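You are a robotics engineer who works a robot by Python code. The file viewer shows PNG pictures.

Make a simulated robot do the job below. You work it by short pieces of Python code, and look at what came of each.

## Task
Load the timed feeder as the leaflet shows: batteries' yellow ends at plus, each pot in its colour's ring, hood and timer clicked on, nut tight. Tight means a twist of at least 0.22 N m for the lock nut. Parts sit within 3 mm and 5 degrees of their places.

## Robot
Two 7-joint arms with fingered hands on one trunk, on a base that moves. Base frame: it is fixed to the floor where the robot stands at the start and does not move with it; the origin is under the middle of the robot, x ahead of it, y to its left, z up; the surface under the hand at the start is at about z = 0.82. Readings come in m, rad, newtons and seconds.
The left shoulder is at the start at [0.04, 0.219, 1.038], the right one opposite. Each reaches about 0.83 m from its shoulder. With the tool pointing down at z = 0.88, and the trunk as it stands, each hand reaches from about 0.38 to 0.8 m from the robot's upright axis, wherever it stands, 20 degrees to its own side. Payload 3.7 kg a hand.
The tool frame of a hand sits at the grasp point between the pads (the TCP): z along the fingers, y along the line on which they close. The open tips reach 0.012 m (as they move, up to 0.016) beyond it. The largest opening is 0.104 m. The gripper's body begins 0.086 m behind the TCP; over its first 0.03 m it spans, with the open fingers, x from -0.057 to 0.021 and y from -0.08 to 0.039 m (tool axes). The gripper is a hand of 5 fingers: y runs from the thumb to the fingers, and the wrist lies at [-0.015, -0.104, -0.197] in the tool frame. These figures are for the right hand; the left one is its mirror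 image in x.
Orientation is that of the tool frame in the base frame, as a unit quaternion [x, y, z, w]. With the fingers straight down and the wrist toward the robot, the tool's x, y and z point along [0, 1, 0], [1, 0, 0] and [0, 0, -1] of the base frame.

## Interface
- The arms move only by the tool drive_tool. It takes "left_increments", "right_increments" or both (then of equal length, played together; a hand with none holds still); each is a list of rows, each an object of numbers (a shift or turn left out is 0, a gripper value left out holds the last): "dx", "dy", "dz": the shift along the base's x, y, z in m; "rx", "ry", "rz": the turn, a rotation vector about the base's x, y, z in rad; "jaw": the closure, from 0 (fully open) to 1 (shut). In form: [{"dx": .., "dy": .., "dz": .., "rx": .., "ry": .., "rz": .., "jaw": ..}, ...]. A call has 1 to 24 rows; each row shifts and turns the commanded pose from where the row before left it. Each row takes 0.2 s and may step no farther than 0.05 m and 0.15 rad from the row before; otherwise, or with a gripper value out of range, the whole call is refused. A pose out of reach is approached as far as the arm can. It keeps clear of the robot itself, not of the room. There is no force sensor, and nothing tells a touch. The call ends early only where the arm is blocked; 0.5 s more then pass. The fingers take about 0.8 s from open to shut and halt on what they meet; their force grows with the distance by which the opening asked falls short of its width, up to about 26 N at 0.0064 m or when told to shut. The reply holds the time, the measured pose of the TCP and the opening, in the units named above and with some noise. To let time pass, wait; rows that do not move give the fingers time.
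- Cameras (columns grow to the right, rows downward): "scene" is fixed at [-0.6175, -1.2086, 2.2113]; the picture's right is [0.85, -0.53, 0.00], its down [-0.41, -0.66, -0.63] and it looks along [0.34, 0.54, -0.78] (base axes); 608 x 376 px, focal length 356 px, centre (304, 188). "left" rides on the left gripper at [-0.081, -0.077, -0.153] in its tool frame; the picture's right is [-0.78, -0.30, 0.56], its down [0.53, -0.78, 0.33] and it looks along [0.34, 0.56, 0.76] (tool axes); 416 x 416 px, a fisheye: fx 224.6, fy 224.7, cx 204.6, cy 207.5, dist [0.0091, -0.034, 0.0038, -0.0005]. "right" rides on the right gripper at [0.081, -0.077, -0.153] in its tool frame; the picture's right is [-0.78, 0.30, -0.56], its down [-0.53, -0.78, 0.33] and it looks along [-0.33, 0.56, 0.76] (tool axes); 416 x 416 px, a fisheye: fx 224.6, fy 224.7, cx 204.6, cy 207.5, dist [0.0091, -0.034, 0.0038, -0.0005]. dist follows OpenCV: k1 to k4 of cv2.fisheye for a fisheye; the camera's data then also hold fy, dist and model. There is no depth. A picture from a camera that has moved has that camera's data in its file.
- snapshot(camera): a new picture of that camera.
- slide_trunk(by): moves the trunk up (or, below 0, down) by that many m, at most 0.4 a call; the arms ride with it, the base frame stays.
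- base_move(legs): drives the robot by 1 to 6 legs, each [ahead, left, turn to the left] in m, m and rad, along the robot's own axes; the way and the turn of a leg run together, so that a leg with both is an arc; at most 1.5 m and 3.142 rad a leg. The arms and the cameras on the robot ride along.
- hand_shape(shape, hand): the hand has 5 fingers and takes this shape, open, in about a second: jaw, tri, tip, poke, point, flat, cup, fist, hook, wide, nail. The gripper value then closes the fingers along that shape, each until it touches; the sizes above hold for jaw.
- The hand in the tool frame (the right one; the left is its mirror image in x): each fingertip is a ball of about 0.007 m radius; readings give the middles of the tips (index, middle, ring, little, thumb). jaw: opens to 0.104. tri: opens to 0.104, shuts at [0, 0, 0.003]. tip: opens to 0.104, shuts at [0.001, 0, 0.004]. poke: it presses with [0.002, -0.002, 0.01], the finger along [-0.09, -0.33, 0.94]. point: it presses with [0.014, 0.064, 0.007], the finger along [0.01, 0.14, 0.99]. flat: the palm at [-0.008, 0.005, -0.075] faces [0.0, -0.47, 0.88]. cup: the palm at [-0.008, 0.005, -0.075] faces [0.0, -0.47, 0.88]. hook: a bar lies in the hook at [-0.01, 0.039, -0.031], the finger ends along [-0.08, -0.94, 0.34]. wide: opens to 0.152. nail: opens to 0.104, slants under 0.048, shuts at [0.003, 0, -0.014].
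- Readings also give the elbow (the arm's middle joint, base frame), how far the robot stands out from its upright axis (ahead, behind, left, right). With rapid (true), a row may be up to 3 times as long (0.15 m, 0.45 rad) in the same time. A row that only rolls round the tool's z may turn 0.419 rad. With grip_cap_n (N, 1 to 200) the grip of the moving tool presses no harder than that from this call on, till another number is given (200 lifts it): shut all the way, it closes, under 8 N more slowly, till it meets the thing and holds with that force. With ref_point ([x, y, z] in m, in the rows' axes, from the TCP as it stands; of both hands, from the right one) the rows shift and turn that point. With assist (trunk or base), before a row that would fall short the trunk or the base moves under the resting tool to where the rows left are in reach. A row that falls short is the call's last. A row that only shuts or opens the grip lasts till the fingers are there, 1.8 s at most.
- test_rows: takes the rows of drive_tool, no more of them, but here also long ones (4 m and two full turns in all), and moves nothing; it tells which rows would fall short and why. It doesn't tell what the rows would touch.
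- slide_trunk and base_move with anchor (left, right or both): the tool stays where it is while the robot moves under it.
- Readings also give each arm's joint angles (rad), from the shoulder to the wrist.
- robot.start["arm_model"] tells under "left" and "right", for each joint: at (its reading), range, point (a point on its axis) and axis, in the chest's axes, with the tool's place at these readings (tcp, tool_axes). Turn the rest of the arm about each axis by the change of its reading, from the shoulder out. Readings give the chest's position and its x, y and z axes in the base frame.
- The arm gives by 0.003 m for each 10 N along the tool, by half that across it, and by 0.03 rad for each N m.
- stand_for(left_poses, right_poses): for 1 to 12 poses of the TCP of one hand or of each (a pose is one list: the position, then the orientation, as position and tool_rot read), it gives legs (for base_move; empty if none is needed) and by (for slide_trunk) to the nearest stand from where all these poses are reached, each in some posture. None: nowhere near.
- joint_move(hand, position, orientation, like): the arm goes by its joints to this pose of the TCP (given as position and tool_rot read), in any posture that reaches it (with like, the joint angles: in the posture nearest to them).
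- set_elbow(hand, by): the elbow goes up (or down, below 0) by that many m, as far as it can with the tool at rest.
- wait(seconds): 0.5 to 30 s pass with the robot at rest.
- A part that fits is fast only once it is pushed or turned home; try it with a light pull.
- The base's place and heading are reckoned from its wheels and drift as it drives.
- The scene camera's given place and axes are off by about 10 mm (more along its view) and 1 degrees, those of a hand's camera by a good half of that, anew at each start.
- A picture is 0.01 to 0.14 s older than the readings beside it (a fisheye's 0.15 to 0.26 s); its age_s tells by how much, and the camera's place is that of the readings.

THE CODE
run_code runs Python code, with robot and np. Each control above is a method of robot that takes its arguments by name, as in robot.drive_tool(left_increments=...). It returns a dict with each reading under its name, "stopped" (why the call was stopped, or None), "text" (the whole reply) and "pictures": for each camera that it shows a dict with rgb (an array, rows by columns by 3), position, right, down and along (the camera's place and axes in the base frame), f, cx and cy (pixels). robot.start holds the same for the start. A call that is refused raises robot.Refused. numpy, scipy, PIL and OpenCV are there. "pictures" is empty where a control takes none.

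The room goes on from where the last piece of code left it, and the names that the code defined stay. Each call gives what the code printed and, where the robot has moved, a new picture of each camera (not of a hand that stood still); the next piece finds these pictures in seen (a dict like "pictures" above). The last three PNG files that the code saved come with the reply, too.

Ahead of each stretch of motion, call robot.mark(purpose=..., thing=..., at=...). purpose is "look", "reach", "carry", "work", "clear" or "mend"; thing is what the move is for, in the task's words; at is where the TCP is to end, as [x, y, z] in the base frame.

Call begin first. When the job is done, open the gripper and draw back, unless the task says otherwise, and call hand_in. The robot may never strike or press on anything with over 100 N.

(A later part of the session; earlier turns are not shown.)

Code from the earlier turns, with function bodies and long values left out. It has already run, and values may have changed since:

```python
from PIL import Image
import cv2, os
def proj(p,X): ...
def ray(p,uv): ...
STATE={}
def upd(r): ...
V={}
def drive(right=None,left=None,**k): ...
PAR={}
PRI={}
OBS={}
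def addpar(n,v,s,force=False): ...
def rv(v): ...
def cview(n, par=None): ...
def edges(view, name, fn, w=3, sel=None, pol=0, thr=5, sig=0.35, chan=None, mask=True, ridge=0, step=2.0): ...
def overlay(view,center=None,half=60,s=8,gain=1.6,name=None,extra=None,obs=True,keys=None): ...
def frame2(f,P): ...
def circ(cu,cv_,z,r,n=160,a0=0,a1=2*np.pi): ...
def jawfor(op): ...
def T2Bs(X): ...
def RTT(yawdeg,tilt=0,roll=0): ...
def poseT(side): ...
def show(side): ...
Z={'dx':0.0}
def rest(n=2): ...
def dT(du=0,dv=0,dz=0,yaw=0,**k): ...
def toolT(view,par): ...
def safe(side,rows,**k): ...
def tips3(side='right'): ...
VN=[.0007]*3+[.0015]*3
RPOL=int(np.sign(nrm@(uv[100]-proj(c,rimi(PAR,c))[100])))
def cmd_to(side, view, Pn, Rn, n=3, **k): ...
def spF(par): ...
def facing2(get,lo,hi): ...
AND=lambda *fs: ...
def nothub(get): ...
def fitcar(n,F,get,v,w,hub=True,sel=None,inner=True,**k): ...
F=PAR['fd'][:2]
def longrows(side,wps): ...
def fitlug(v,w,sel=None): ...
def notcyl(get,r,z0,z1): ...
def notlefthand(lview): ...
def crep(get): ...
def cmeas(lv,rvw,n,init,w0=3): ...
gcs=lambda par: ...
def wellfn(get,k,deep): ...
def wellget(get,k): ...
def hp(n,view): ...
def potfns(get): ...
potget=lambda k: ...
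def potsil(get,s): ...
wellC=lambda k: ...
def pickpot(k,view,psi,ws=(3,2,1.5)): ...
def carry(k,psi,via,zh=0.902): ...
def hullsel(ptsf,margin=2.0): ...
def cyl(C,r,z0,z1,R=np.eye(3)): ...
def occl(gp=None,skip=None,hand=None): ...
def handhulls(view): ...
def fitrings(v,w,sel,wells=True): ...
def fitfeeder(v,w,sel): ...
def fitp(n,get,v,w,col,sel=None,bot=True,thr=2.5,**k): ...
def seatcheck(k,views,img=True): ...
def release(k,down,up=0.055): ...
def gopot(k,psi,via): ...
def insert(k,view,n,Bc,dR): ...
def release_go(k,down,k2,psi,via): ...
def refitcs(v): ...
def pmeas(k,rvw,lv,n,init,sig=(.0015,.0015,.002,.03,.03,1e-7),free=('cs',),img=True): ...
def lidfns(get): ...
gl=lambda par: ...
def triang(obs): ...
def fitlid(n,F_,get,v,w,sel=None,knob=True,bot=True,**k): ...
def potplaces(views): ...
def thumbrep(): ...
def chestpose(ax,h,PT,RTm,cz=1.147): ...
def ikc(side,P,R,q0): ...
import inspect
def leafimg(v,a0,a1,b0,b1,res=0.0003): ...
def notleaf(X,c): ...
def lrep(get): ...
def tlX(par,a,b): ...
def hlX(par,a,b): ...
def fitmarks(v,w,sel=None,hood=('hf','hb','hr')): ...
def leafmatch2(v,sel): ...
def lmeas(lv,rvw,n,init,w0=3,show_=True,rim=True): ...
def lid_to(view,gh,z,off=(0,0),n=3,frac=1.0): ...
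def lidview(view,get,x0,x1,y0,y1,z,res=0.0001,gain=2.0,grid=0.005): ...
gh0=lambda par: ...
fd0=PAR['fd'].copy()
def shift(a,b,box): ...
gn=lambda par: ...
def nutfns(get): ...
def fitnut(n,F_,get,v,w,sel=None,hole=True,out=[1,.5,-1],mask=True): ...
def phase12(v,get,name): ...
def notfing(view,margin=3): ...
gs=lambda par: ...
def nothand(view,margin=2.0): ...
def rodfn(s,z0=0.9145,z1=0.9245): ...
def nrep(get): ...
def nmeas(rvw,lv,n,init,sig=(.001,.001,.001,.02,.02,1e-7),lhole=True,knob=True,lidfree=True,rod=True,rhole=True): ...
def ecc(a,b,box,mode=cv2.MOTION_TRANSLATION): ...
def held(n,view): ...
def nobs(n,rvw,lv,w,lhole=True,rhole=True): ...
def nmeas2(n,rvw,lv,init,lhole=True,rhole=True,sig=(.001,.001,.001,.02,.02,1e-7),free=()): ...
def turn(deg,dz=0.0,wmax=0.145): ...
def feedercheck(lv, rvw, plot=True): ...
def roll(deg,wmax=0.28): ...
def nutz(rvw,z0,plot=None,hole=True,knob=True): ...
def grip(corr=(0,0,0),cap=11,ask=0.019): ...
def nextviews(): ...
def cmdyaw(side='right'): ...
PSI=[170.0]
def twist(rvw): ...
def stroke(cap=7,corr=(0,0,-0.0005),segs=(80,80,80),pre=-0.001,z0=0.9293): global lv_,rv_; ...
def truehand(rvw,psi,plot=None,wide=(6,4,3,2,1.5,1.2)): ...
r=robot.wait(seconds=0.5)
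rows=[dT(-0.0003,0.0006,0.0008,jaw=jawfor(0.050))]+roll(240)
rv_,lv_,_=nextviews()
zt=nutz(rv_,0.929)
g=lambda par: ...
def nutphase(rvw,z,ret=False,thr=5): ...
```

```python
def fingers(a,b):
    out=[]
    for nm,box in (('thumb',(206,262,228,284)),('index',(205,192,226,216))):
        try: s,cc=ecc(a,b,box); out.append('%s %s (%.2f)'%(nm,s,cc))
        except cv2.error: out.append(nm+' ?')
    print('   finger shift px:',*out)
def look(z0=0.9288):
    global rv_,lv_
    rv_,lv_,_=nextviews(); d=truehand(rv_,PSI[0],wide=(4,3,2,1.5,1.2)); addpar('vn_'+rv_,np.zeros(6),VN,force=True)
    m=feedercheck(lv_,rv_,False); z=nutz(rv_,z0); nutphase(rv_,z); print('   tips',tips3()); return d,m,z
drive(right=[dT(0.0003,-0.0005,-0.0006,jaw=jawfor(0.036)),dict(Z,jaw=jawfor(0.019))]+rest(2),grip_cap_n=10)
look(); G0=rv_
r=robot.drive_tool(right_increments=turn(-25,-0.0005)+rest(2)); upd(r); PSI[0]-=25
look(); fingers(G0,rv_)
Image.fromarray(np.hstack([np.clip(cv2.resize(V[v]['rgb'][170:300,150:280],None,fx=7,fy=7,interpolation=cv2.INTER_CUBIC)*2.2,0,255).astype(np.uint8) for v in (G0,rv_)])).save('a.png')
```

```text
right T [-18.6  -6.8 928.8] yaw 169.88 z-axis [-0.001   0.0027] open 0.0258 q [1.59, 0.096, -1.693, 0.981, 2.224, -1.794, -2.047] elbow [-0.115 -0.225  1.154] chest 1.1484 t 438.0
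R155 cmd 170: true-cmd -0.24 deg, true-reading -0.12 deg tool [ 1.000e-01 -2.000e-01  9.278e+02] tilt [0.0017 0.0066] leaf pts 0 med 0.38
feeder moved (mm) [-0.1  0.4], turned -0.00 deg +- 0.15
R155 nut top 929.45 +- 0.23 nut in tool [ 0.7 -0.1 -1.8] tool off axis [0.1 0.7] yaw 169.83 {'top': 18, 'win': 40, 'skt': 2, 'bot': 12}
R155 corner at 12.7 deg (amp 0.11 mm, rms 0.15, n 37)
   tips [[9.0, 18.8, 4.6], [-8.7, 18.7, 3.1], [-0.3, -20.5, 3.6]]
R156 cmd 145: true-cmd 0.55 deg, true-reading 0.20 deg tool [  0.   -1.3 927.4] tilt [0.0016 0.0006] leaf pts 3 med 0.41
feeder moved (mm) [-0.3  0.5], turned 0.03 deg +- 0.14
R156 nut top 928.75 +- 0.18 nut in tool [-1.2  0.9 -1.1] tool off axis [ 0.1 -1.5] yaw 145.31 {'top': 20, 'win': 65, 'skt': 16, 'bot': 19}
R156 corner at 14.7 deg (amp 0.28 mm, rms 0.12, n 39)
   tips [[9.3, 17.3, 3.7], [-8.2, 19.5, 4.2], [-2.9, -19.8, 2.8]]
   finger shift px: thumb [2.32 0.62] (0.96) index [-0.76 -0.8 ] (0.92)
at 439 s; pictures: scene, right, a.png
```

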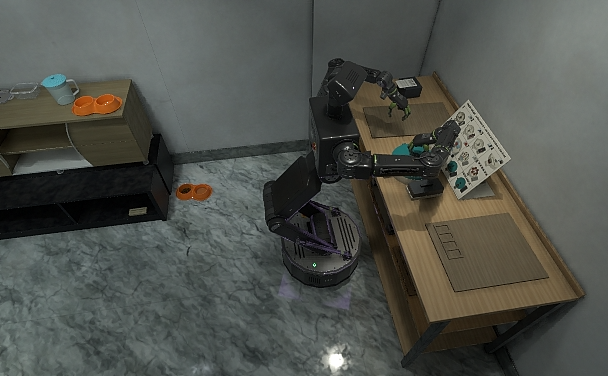

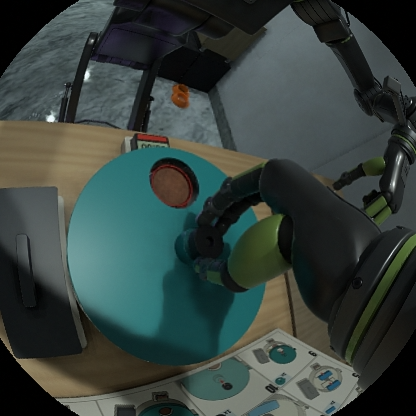

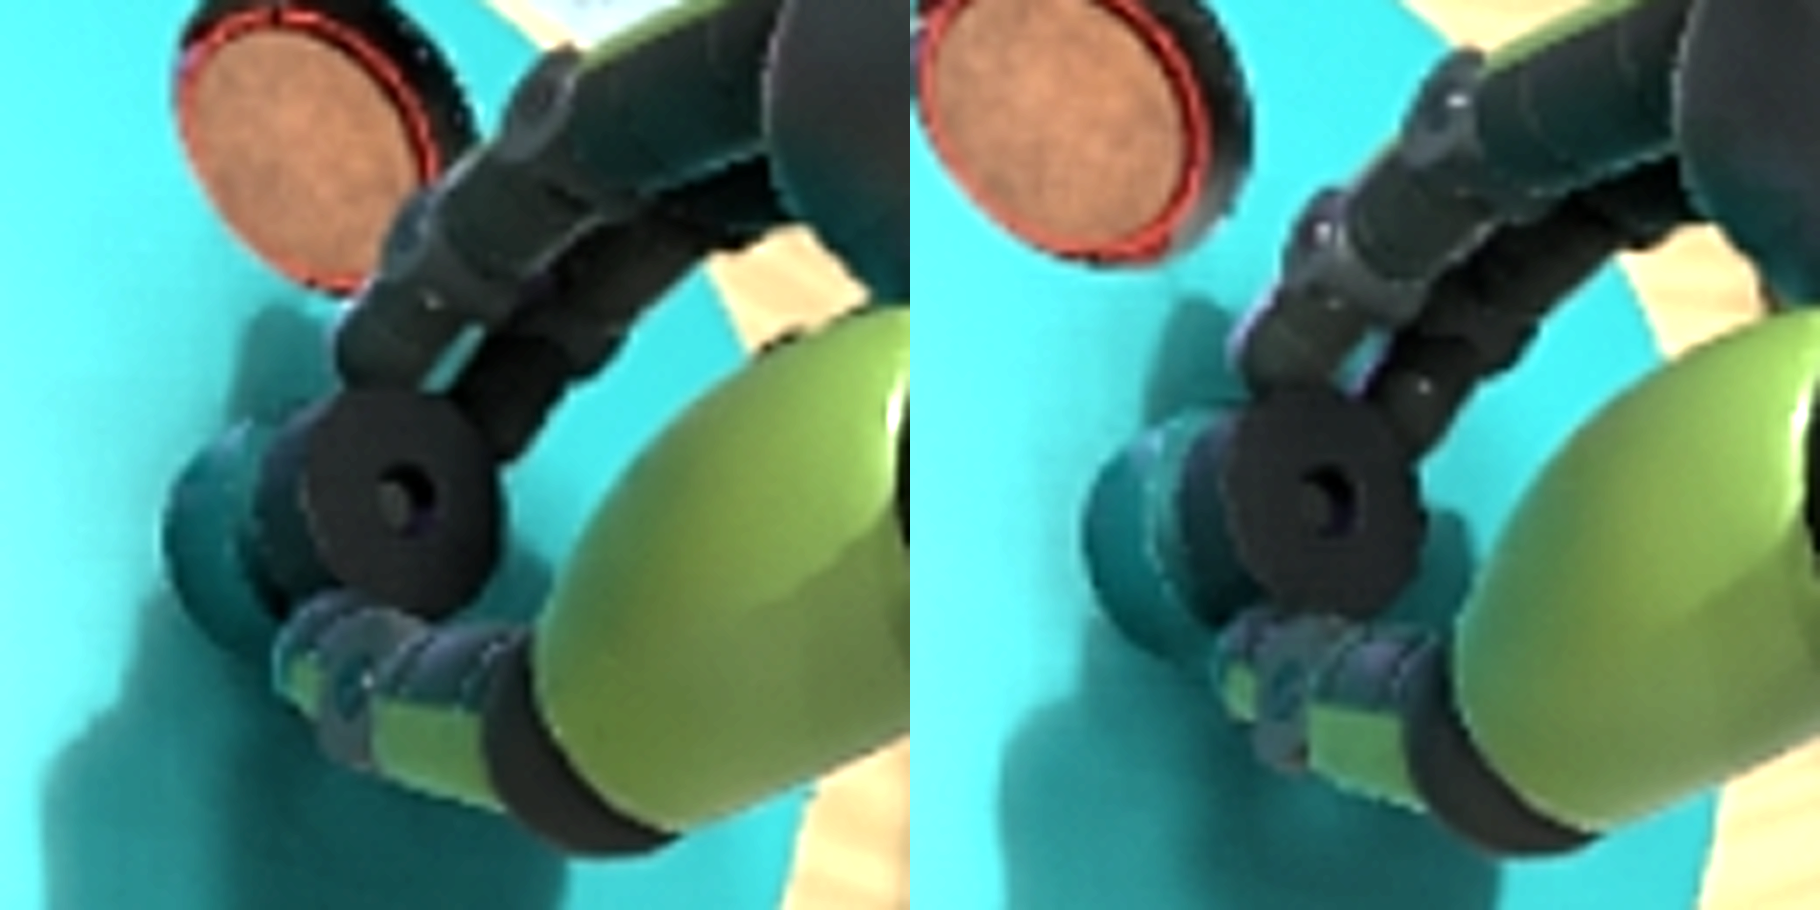

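```python
drive(right=[dT(0,0.0005,-0.0006,jaw=jawfor(0.015))]+rest(1)+turn(-20,-0.0003,wmax=0.09)+rest(3),grip_cap_n=22); PSI[0]-=20
G1=rv_; look(); fingers(G0,rv_)
Image.fromarray(np.hstack([np.clip(cv2.resize(V[v]['rgb'][170:300,150:280],None,fx=7,fy=7,interpolation=cv2.INTER_CUBIC)*2.2,0,255).astype(np.uint8) for v in (G1,rv_)])).save('a.png')
for nm,box in (('tab',(272,160,308,200)),('timer',(392,115,416,175)),('leaflet',(90,70,190,140))): print(nm,ecc('L103',lv_,box))
```

```text
right T [-19.2  -7.8 927.7] yaw 125.44 z-axis [ 0.002  -0.0019] open 0.0211 q [1.606, 0.377, -1.702, 1.344, 2.26, -1.279, -1.358] elbow [-0.131 -0.314  1.154] chest 1.1477 t 441.6
R157 cmd 125: true-cmd 0.44 deg, true-reading 0.00 deg tool [-2.000e-01 -9.000e-01  9.272e+02] tilt [0.0007 0.0009] leaf pts 1 med 0.39
feeder moved (mm) [-0.3  0.9], turned 0.30 deg +- 0.11
R157 nut top 929.00 +- 0.17 nut in tool [-0.8  0.4 -1.7] tool off axis [-0.4 -0.8] yaw 125.40 {'top': 20, 'win': 70, 'skt': 18, 'bot': 22}
R157 corner at 28.0 deg (amp 0.24 mm, rms 0.13, n 40)
   tips [[9.7, 17.4, 3.7], [-8.0, 19.2, 3.8], [-3.2, -19.1, 2.2]]
   finger shift px: thumb [ 1.05 -1.36] (0.93) index [-0.79 -0.9 ] (0.88)
tab (array([0.03, 0.08], dtype=float32), 0.995)
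timer (array([-0.01,  0.11], dtype=float32), 0.997)
leaflet (array([0.2 , 0.14], dtype=float32), 0.976)
at 442 s; pictures: scene, right, a.png
```

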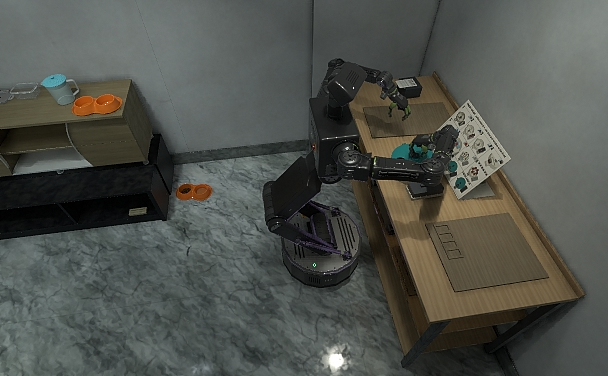

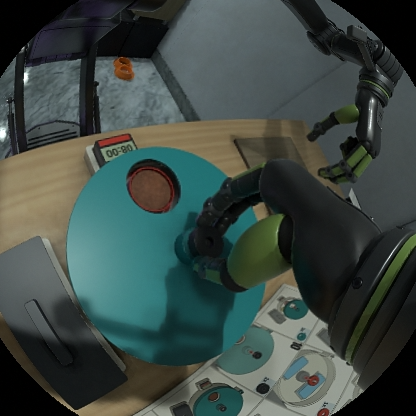

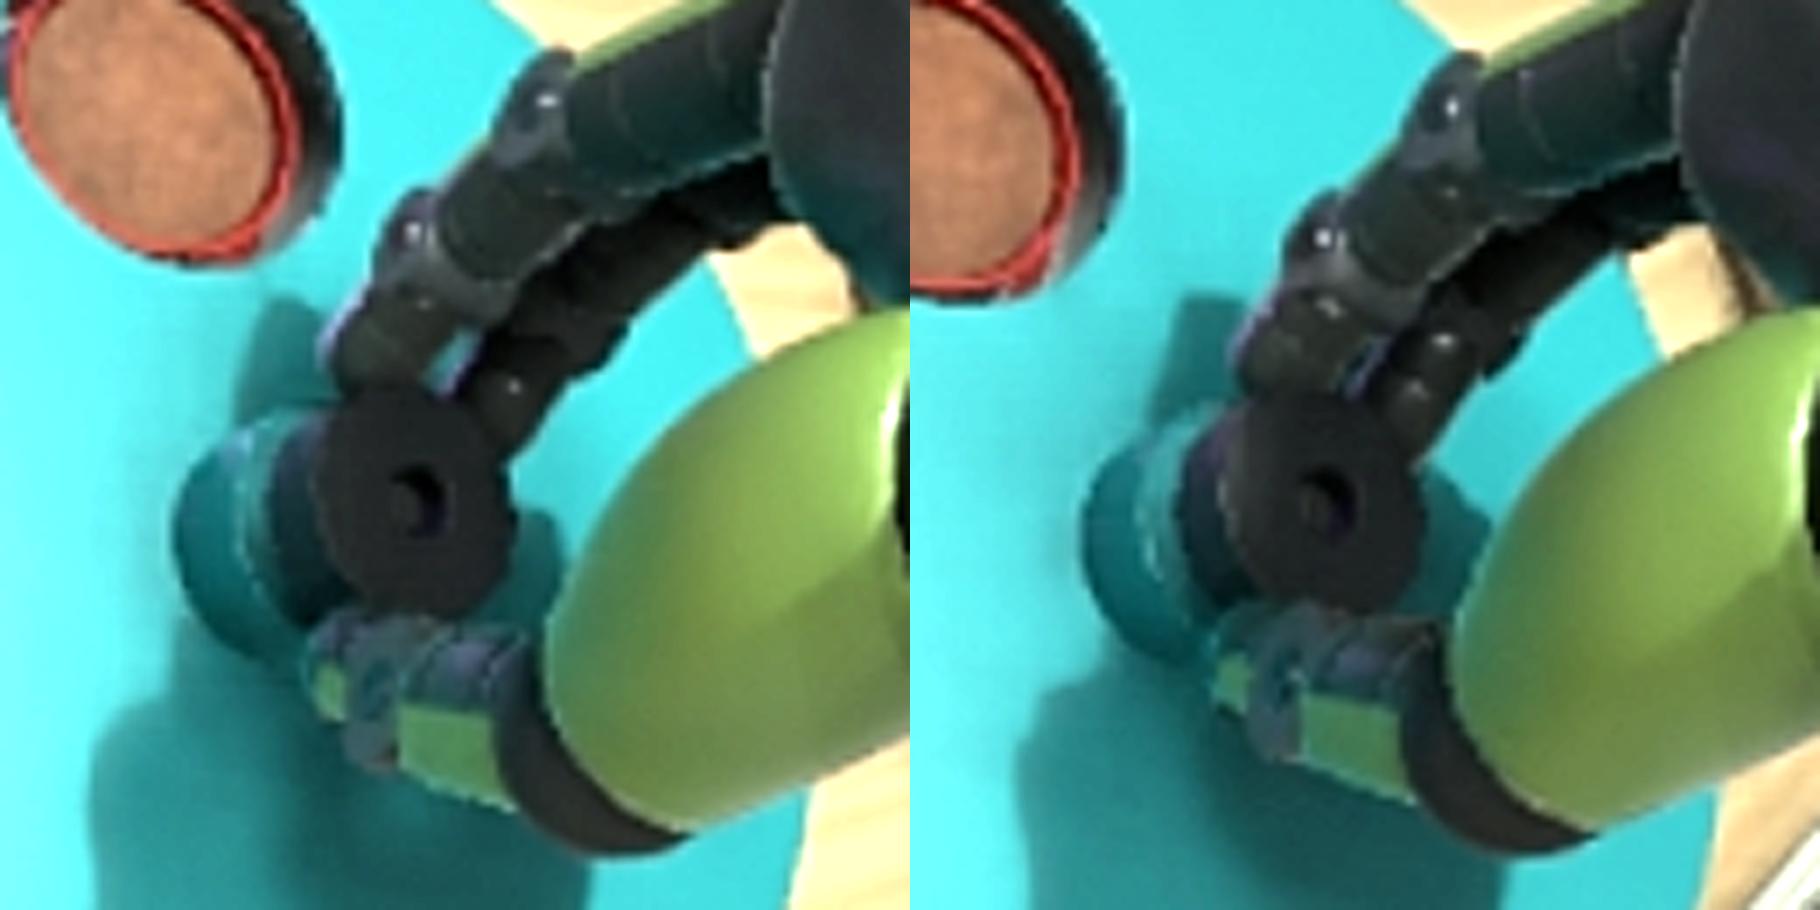

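```python
def tighten(deg):
    global G1
    G1=rv_; drive(right=turn(-deg,-0.0001,wmax=0.11)+rest(3)); PSI[0]-=deg
    out=look(); fingers(G0,rv_)
    Image.fromarray(np.hstack([np.clip(cv2.resize(V[v]['rgb'][170:300,150:280],None,fx=7,fy=7,interpolation=cv2.INTER_CUBIC)*2.2,0,255).astype(np.uint8) for v in (G1,rv_)])).save('a.png')
    for nm,box in (('tab',(272,160,308,200)),('timer',(392,115,416,175)),('leaflet',(90,70,190,140))): print(nm,ecc('L103',lv_,box))
    return out
tighten(25);
```

```text
right T [-20.7  -2.1 928.1] yaw 99.94 z-axis [-0.0023  0.0074] open 0.009 q [1.658, 0.504, -1.773, 1.581, 2.145, -0.934, -0.883] elbow [-0.145 -0.351  1.168] chest 1.148 t 443.7
R158 cmd 100: true-cmd 1.76 deg, true-reading 1.82 deg tool [ -8.    8.9 926.9] tilt [-0.0057  0.0056] leaf pts 2 med 0.39
feeder moved (mm) [ 6.8 -3.4], turned -1.60 deg +- 0.09
R158 nut top 929.05 +- 0.25 nut in tool [-6.  -7.   0.8] tool off axis [-7.1  5.8] yaw 100.17 {'top': 8, 'win': 37, 'skt': 10, 'bot': 9}
R158 corner at 12.6 deg (amp 0.25 mm, rms 0.21, n 24)
   tips [[7.8, 10.4, 3.5], [-9.1, 11.0, 3.2], [10.7, 3.2, -3.5]]
   finger shift px: thumb ? index [0.11 2.61] (0.89)
tab (array([-5.22, -6.52], dtype=float32), 0.952)
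timer (array([-4.26, -2.52], dtype=float32), 0.965)
leaflet (array([ 0.35, -0.23], dtype=float32), 0.963)
at 444 s; pictures: scene, right, a.png
```

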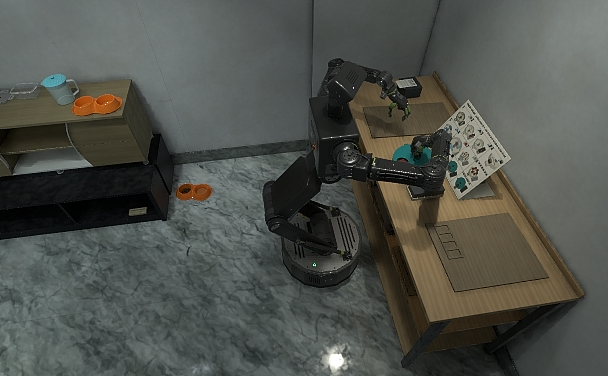

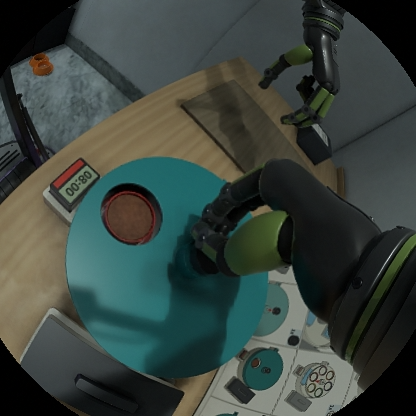

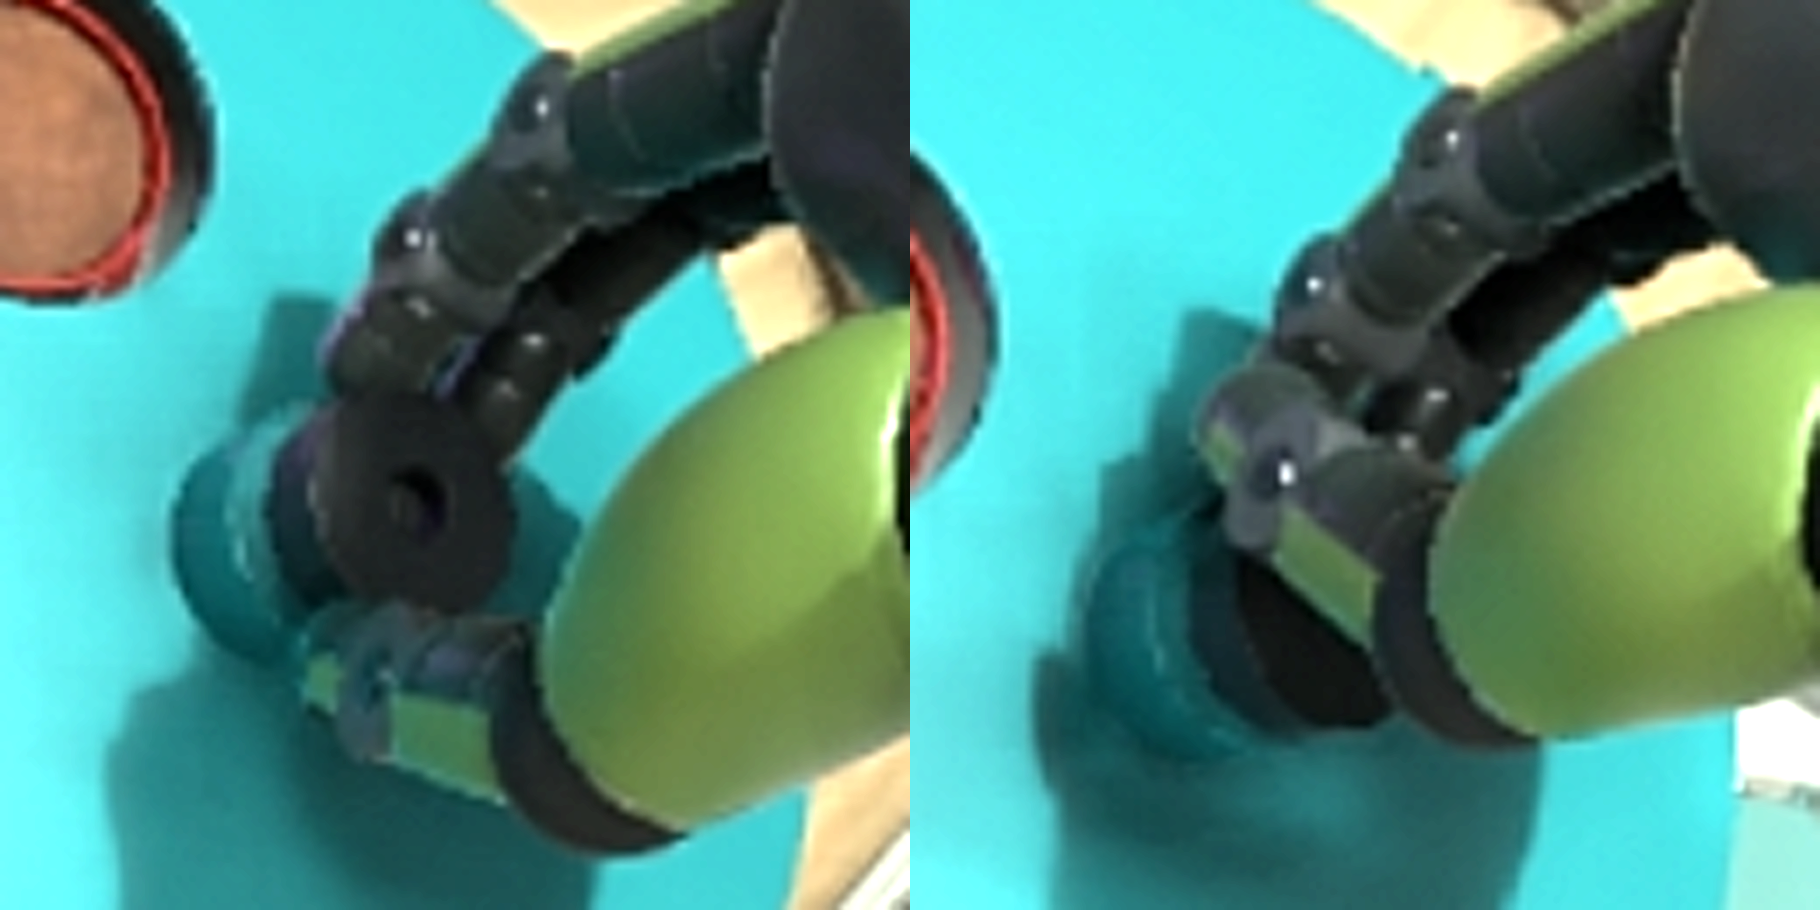

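```python
robot.mark(purpose='mend',thing='lock nut',at=[float(x) for x in T2Bs([F[0]+0.007,F[1]-0.003,0.925])])
drive(right=[dT(0,0,0.004,jaw=jawfor(0.030)),dT(0.002,-0.001,0.001,jaw=jawfor(0.054))]+rest(3)); print(tips3())
rv_,lv_,_=nextviews(); print(rv_,lv_)
Image.fromarray(np.hstack([cv2.resize(V[v]['rgb'],None,fx=2.3,fy=2.3,interpolation=cv2.INTER_CUBIC) for v in (lv_,rv_)])).save('b.png')
```

```text
right T [-16.1  -5.8 931.3] yaw 99.87 z-axis [0.0006 0.0032] open 0.0551 q [1.665, 0.506, -1.766, 1.571, 2.145, -0.951, -0.888] elbow [-0.149 -0.35   1.171] chest 1.1483 t 445.1
[[9.4, 34.4, 3.7], [-9.3, 33.9, 4.0], [-0.2, -36.0, 2.8]]
R159 L108
at 445 s; pictures: scene, right, b.png
```

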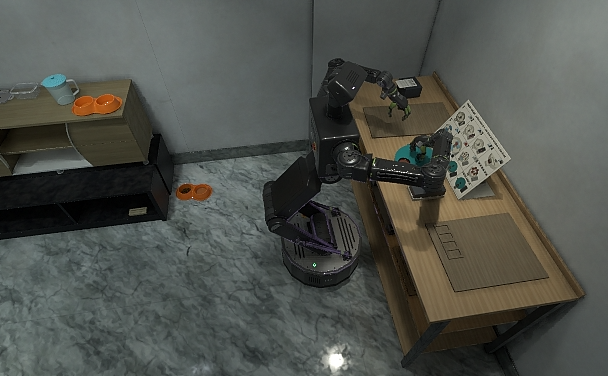

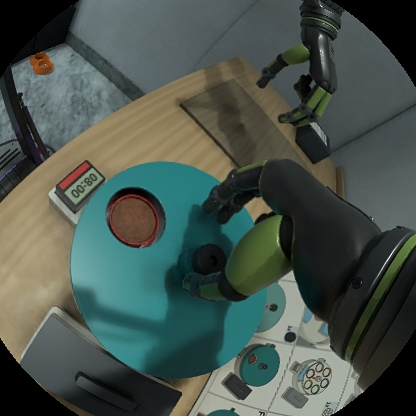

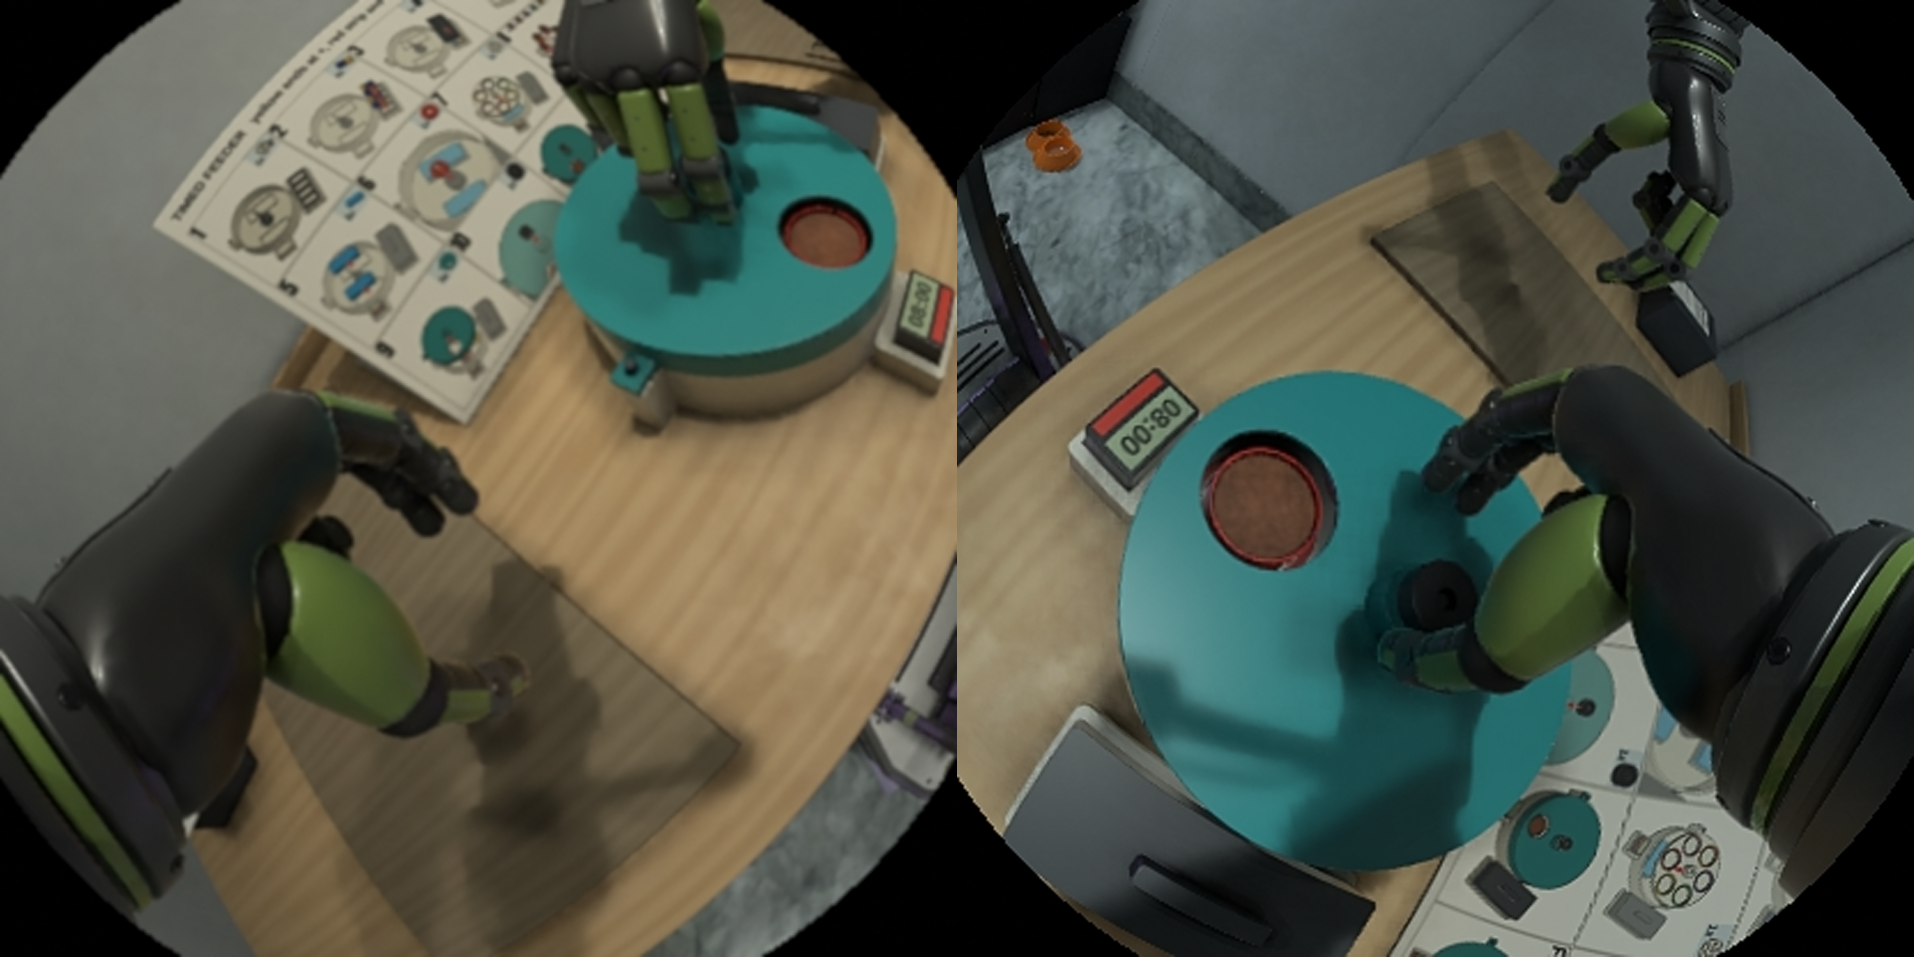

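```python
FD_OLD=PAR['fd'].copy(); LS_OLD=PAR['ls'].copy(); F_OLD=np.array(F).copy()
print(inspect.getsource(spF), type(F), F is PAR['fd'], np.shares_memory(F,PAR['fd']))
# coarse: tab pin, window centre and timer in the left picture; nut in the right
def at(v,uv,z):
    c=cview(v); d=np.ravel(ray(c,np.array(uv,float))); return c['position']+d*(z-c['position'][2])/d[2]
for nm,v,uv,z in (('window L',lv_,(826/2.3,233/2.3),0.8945),('pin L',lv_,(632/2.3,366/2.3),0.886),('window R',rv_,((1270-957)/2.3,500/2.3),0.8945),('nut R',rv_,((1445-957)/2.3,597/2.3),0.929)):
    print(nm,(at(v,uv,z)*1000).round(1))
print('old window',frame2(FD_OLD,[-0.0723,0,0])*1000,'old pin',frame2(FD_OLD,[0,0.126,0])*1000)
```

```text
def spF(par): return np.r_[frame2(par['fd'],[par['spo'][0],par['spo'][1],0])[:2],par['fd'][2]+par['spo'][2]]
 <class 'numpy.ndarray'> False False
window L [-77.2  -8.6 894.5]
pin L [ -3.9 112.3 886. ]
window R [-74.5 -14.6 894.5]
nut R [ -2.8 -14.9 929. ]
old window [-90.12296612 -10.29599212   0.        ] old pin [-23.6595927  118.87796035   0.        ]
at 445 s; pictures: none, as the robot has not moved
```

```python
def setfeeder(du,dv,dyaw):
    global F,fd0
    c=PAR['fd'][:2].copy(); Rz=rv([0,0,dyaw])
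    PAR['ls'][:2]=(Rz@np.r_[PAR['ls'][:2]-c,0])[:2]+c+[du,dv]
    PAR['fd'][:2]=c+[du,dv]; PAR['fd'][2]+=dyaw; F=PAR['fd'][:2].copy(); fd0=PAR['fd'].copy()
    PRI['fd']=(PAR['fd'].copy(),PRI['fd'][1]); PRI['ls']=(PAR['ls'].copy(),PRI['ls'][1])
setfeeder(0.0150,-0.0068,np.radians(-2.2))
for k in range(3):
    m=feedercheck(lv_,rv_,k==2); setfeeder(*m)
print('feeder now',(F*1000).round(1),np.degrees(PAR['fd'][2]).round(2),'was',(F_OLD*1000).round(1),np.degrees(FD_OLD[2]).round(2))
z=nutz(rv_,0.929,plot='a.png'); ph=nutphase(rv_,z)
```

```text
feeder moved (mm) [ 0.7 -0.5], turned -1.17 deg +- 0.09
feeder moved (mm) [ 0. -0.], turned -0.00 deg +- 0.09
feeder moved (mm) [0. 0.], turned 0.00 deg +- 0.09
feeder now [ -2.2 -14.3] -0.75 was [-18.   -6.7] 2.62
R159 nut top 928.81 +- 0.19 nut in tool [-12.  -11.5   2.1] tool off axis [-13.9   9.2] yaw 99.98 {'top': 29, 'win': 70, 'skt': 3, 'bot': 23}
R159 corner at 14.9 deg (amp 0.08 mm, rms 0.59, n 72)
at 445 s; pictures: b.png, a.png
```

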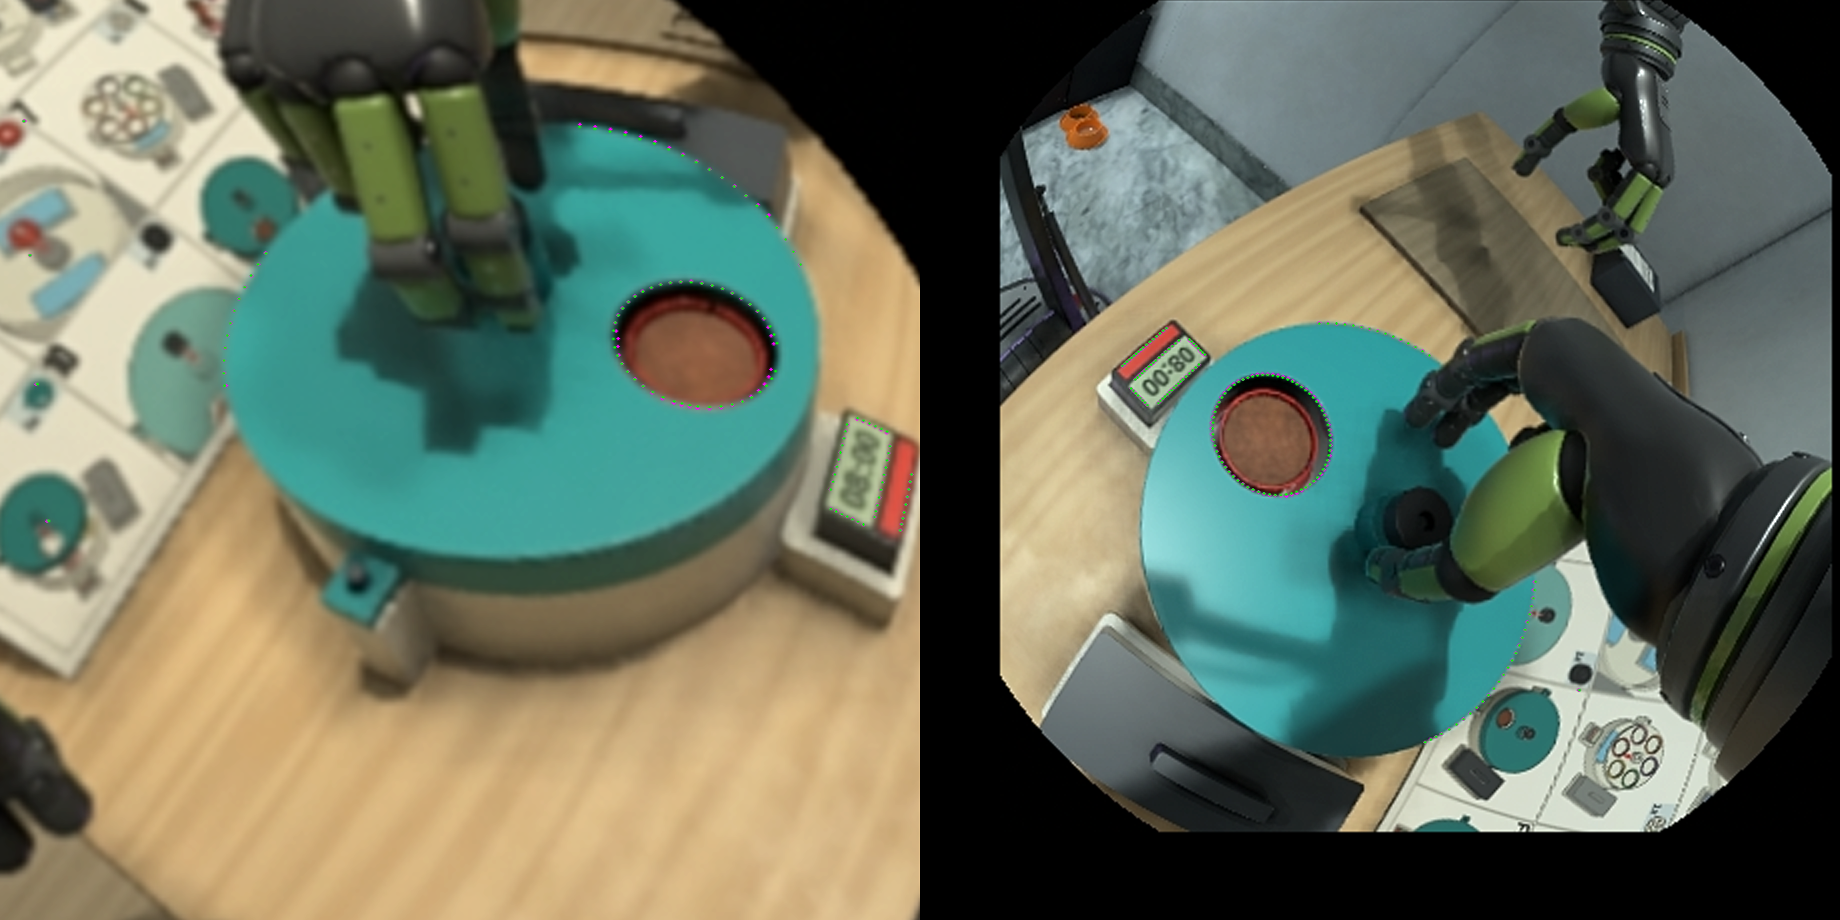

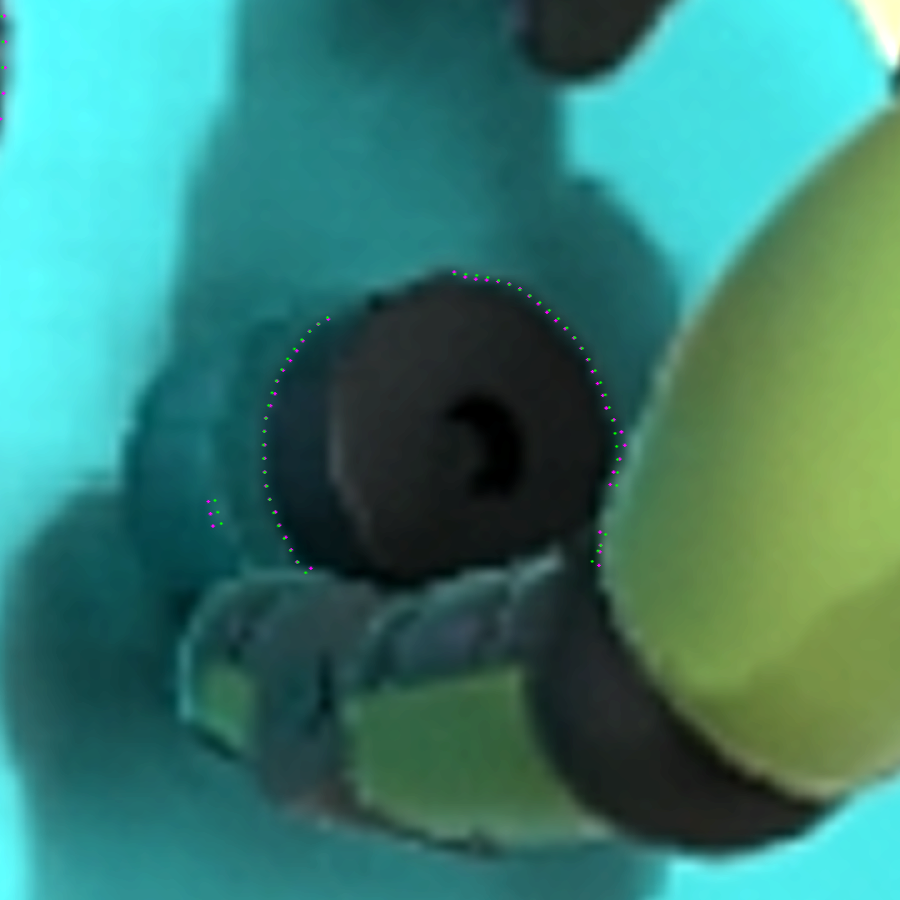

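```python
def nutphase2(rvw,z,amin=-2,box=None):
    S=spF(PAR)[:2].copy(); g=lambda par:(np.r_[S,z],np.eye(3)); c=cview(rvw); res=[]
    for nm,zz,fs in (('top',z,facing2(g,-2,-0.05)),('bot',z-0.0112,facing2(g,0.25,2))):
        f=lambda par,c,zz=zz:circ(S[0],S[1],zz,0.0156,400)
        def nf(X,c):
            P,R=toolT(rvw,PAR); t=V[rvw]['tips'][[0,1,4]]; Xl=(X-P)@R
            ok=np.min([np.hypot(*(Xl[:,:2]-q[:2]).T) for q in t],0)>0.0095
            if box is not None: uv=proj(c,X); ok&=box(uv)
            return ok
        edges(rvw,'ph',f,w=2,thr=5,step=0.5,chan=[-.5,1,.5],pol=RPOL,sel=AND(fs,nf),mask=False)
        o=OBS.pop((rvw,'ph'),None)
        if o is None or len(o['idx'])<14: continue
        out=[]
        for uv in o['uv']:
            d=np.ravel(ray(c,uv)); t=(zz-c['position'][2])/d[2]; X=c['position']+t*d-np.r_[S,zz]; out.append((np.arctan2(X[1],X[0]),np.hypot(*X[:2])))
        a,r=np.array(out).T; A=np.c_[np.cos(12*a),np.sin(12*a),np.ones(len(a)),np.cos(a),np.sin(a)]; k=np.linalg.lstsq(A,r,rcond=None)[0]
        ph=np.degrees(np.arctan2(k[1],k[0]))/12; res.append('%s %.1f (on feeder %.1f; amp %.2f rms %.2f n %d)'%(nm,ph%30,(ph-np.degrees(PAR['fd'][2]))%30,np.hypot(*k[:2])*1000,np.std(r-A@k)*1000,len(a)))
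    print(rvw,'corner:',*res)
nutphase2(rv_,0.9288,box=lambda uv:(uv[:,1]<259)|((uv[:,0]<200)&(uv[:,1]<270)))
print('R157 on feeder',28.0-2.62,'R156',14.7-2.62,'R154',19.6-2.62)
```

```text
R159 corner: top 13.6 (on feeder 14.4; amp 0.24 rms 0.16 n 44) bot 14.2 (on feeder 15.0; amp 0.07 rms 0.10 n 45)
R157 on feeder 25.38 R156 12.079999999999998 R154 16.98
at 445 s; pictures: none, as the robot has not moved
```

```python
S=spF(PAR); robot.mark(purpose='mend',thing='lock nut',at=[float(x) for x in T2Bs([S[0],S[1],0.9243])])
rows=cmd_to('right',rv_,np.r_[S[:2],0.9243],RTT(118.6),n=4); print(rows[0])
dz=rows[0]['dz']*4
for r_,k in zip(rows,(0,0.15,0.45,0.4)): r_['dz']=dz*k
rows[2]['jaw']=jawfor(0.046)
safe('right',rows+rest(3)); PSI[0]=118.6
rv_,lv_,_=nextviews(); print(rv_,lv_)
m=feedercheck(lv_,rv_,False); z=nutz(rv_,0.9288,plot='a.png'); nutphase2(rv_,0.9288); print(tips3())
```

```text
{'dx': 0.002446303508917006, 'dy': -0.002849842441756026, 'dz': -0.001581620863944838, 'rx': -0.00037119862098556233, 'ry': 0.0015204282699297432, 'rz': 0.08161244907228134}
right T [ -3.1 -14.7 925.1] yaw 118.33 z-axis [-0.0048 -0.0042] open 0.0464 q [1.607, 0.401, -1.707, 1.328, 2.255, -1.232, -1.286] elbow [-0.134 -0.318  1.157] chest 1.147 t 446.5
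R160 L109
feeder moved (mm) [-0.2 -0.1], turned -0.02 deg +- 0.10
R160 nut top 928.83 +- 0.15 nut in tool [ 0.5 -1.1 -4.1] tool off axis [-0.1  1.2] yaw 118.40 {'top': 27, 'win': 70, 'skt': 19, 'bot': 31}
R160 corner: top 15.9 (on feeder 16.6; amp 0.19 rms 0.13 n 60) bot 10.5 (on feeder 11.2; amp 0.08 rms 0.18 n 75)
[[8.7, 30.6, 4.7], [-8.9, 30.3, 3.7], [-0.9, -30.6, 2.8]]
at 447 s; pictures: scene, right, a.png
```

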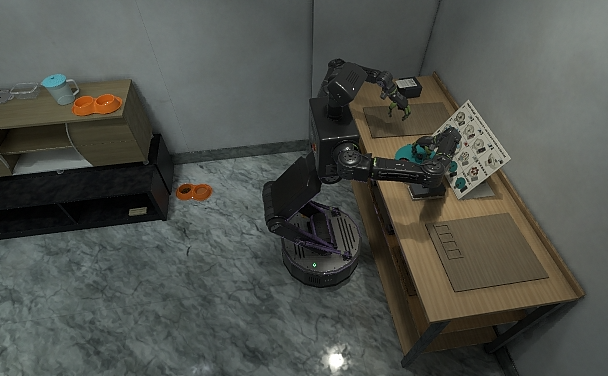

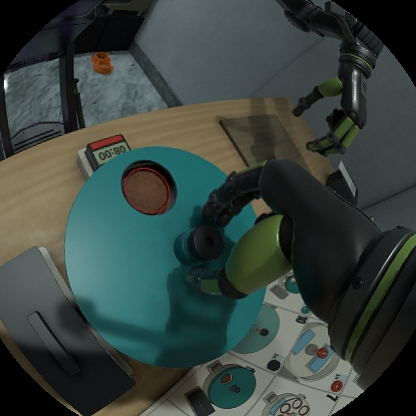

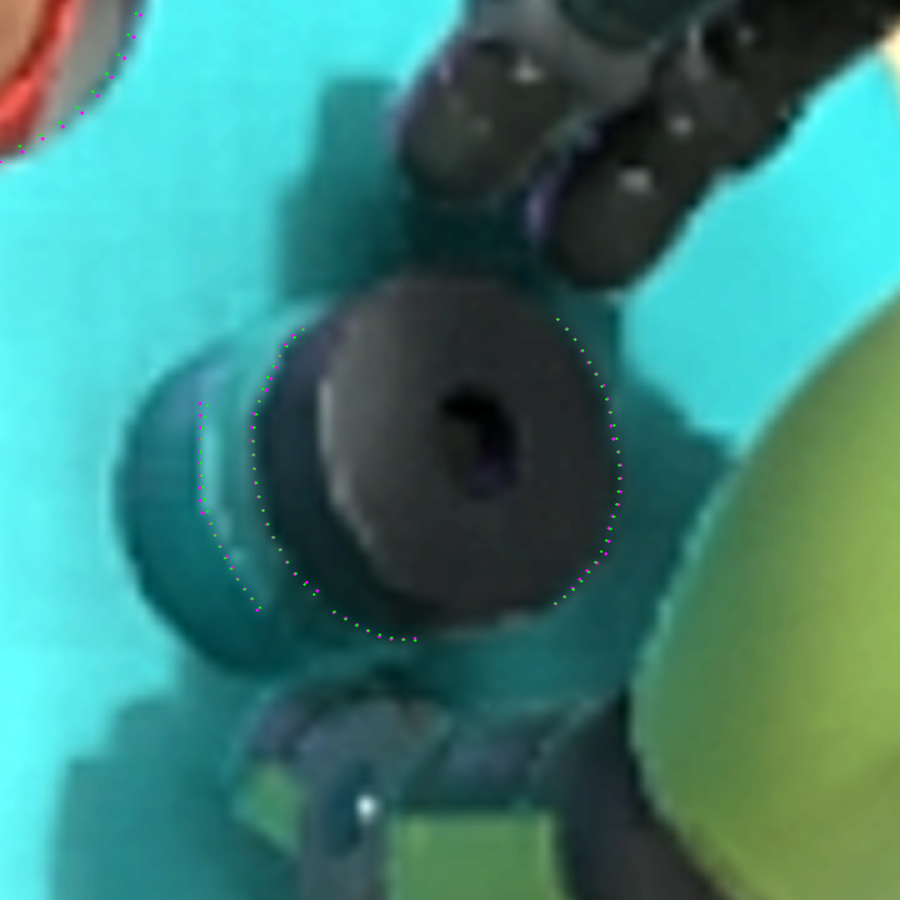

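```python
robot.mark(purpose='work',thing='lock nut',at=[float(x) for x in T2Bs([S[0],S[1],0.9240])])
def look2():
    global rv_,lv_
    rv_,lv_,_=nextviews(); m=feedercheck(lv_,rv_,False); z=nutz(rv_,0.9288); nutphase2(rv_,0.9288)
    Pm,Rm=poseT('right'); print('   reading lag %.2f'%(np.degrees(np.arctan2(Rm[1,1],Rm[0,1]))-PSI[0]),'tips',tips3(),'open',STATE['right_opening'])
    for nm,box in (('tab',(262,145,300,190)),('timer',(378,112,414,172)),('leaflet',(90,70,190,140))): print('  ',nm,ecc('L109',lv_,box),end='')
    print()
drive(right=[dT(0.0001,-0.0006,-0.0005,jaw=jawfor(0.034)),dict(Z,jaw=jawfor(0.019))]+rest(3),grip_cap_n=22)
look2(); G0=rv_
drive(right=turn(-12,-0.0004,wmax=0.07)+rest(3)); PSI[0]-=12
look2(); fingers(G0,rv_)
Image.fromarray(np.hstack([np.clip(cv2.resize(V[v]['rgb'][170:300,150:280],None,fx=7,fy=7,interpolation=cv2.INTER_CUBIC)*2.2,0,255).astype(np.uint8) for v in (G0,rv_)])).save('a.png')
```

```text
right T [ -4.4 -16.  925. ] yaw 118.32 z-axis [-0.0041 -0.0058] open 0.0252 q [1.607, 0.401, -1.709, 1.326, 2.251, -1.232, -1.286] elbow [-0.135 -0.322  1.154] chest 1.1447 t 448.5
feeder moved (mm) [-0.4 -0.2], turned 0.01 deg +- 0.10
R161 nut top 928.76 +- 0.17 nut in tool [ 0.3 -0.  -5.1] tool off axis [0.2 0.1] yaw 118.31 {'top': 18, 'win': 70, 'skt': 16, 'bot': 21}
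R161 corner: top 14.7 (on feeder 15.5; amp 0.27 rms 0.09 n 35) bot 12.9 (on feeder 13.7; amp 0.16 rms 0.09 n 48)
   reading lag -0.28 tips [[8.3, 18.0, 1.9], [-8.7, 17.5, 3.2], [-0.3, -20.4, 1.2]] open 0.0252
   tab (array([-0.06,  0.16], dtype=float32), 0.99)   timer (array([-0.09,  0.07], dtype=float32), 0.998)   leaflet (array([-0.19,  0.02], dtype=float32), 0.995)
right T [ -5.4 -15.3 924.7] yaw 107.11 z-axis [-0.007  -0.0039] open 0.0244 q [1.623, 0.468, -1.728, 1.442, 2.201, -1.086, -1.077] elbow [-0.14  -0.338  1.16 ] chest 1.1447 t 450.2
feeder moved (mm) [-0.5  0. ], turned 0.04 deg +- 0.10
R162 nut top 928.98 +- 0.16 nut in tool [-1.2 -0.2 -5.5] tool off axis [-1.3 -0.2] yaw 107.19 {'top': 19, 'win': 70, 'skt': 22, 'bot': 23}
R162 corner: top 18.8 (on feeder 19.6; amp 0.12 rms 0.10 n 39) bot 11.2 (on feeder 11.9; amp 0.10 rms 0.08 n 51)
   reading lag 0.51 tips [[9.5, 18.0, 2.7], [-9.1, 18.9, 2.7], [-4.3, -20.0, 1.8]] open 0.0244
   tab (array([-0.17,  0.34], dtype=float32), 0.964)   timer (array([-0.16,  0.19], dtype=float32), 0.989)   leaflet (array([-0.28,  0.18], dtype=float32), 0.983)
   finger shift px: thumb [1.78 1.35] (0.95) index [-0.35 -0.01] (0.96)
at 450 s; pictures: scene, right, a.png
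```

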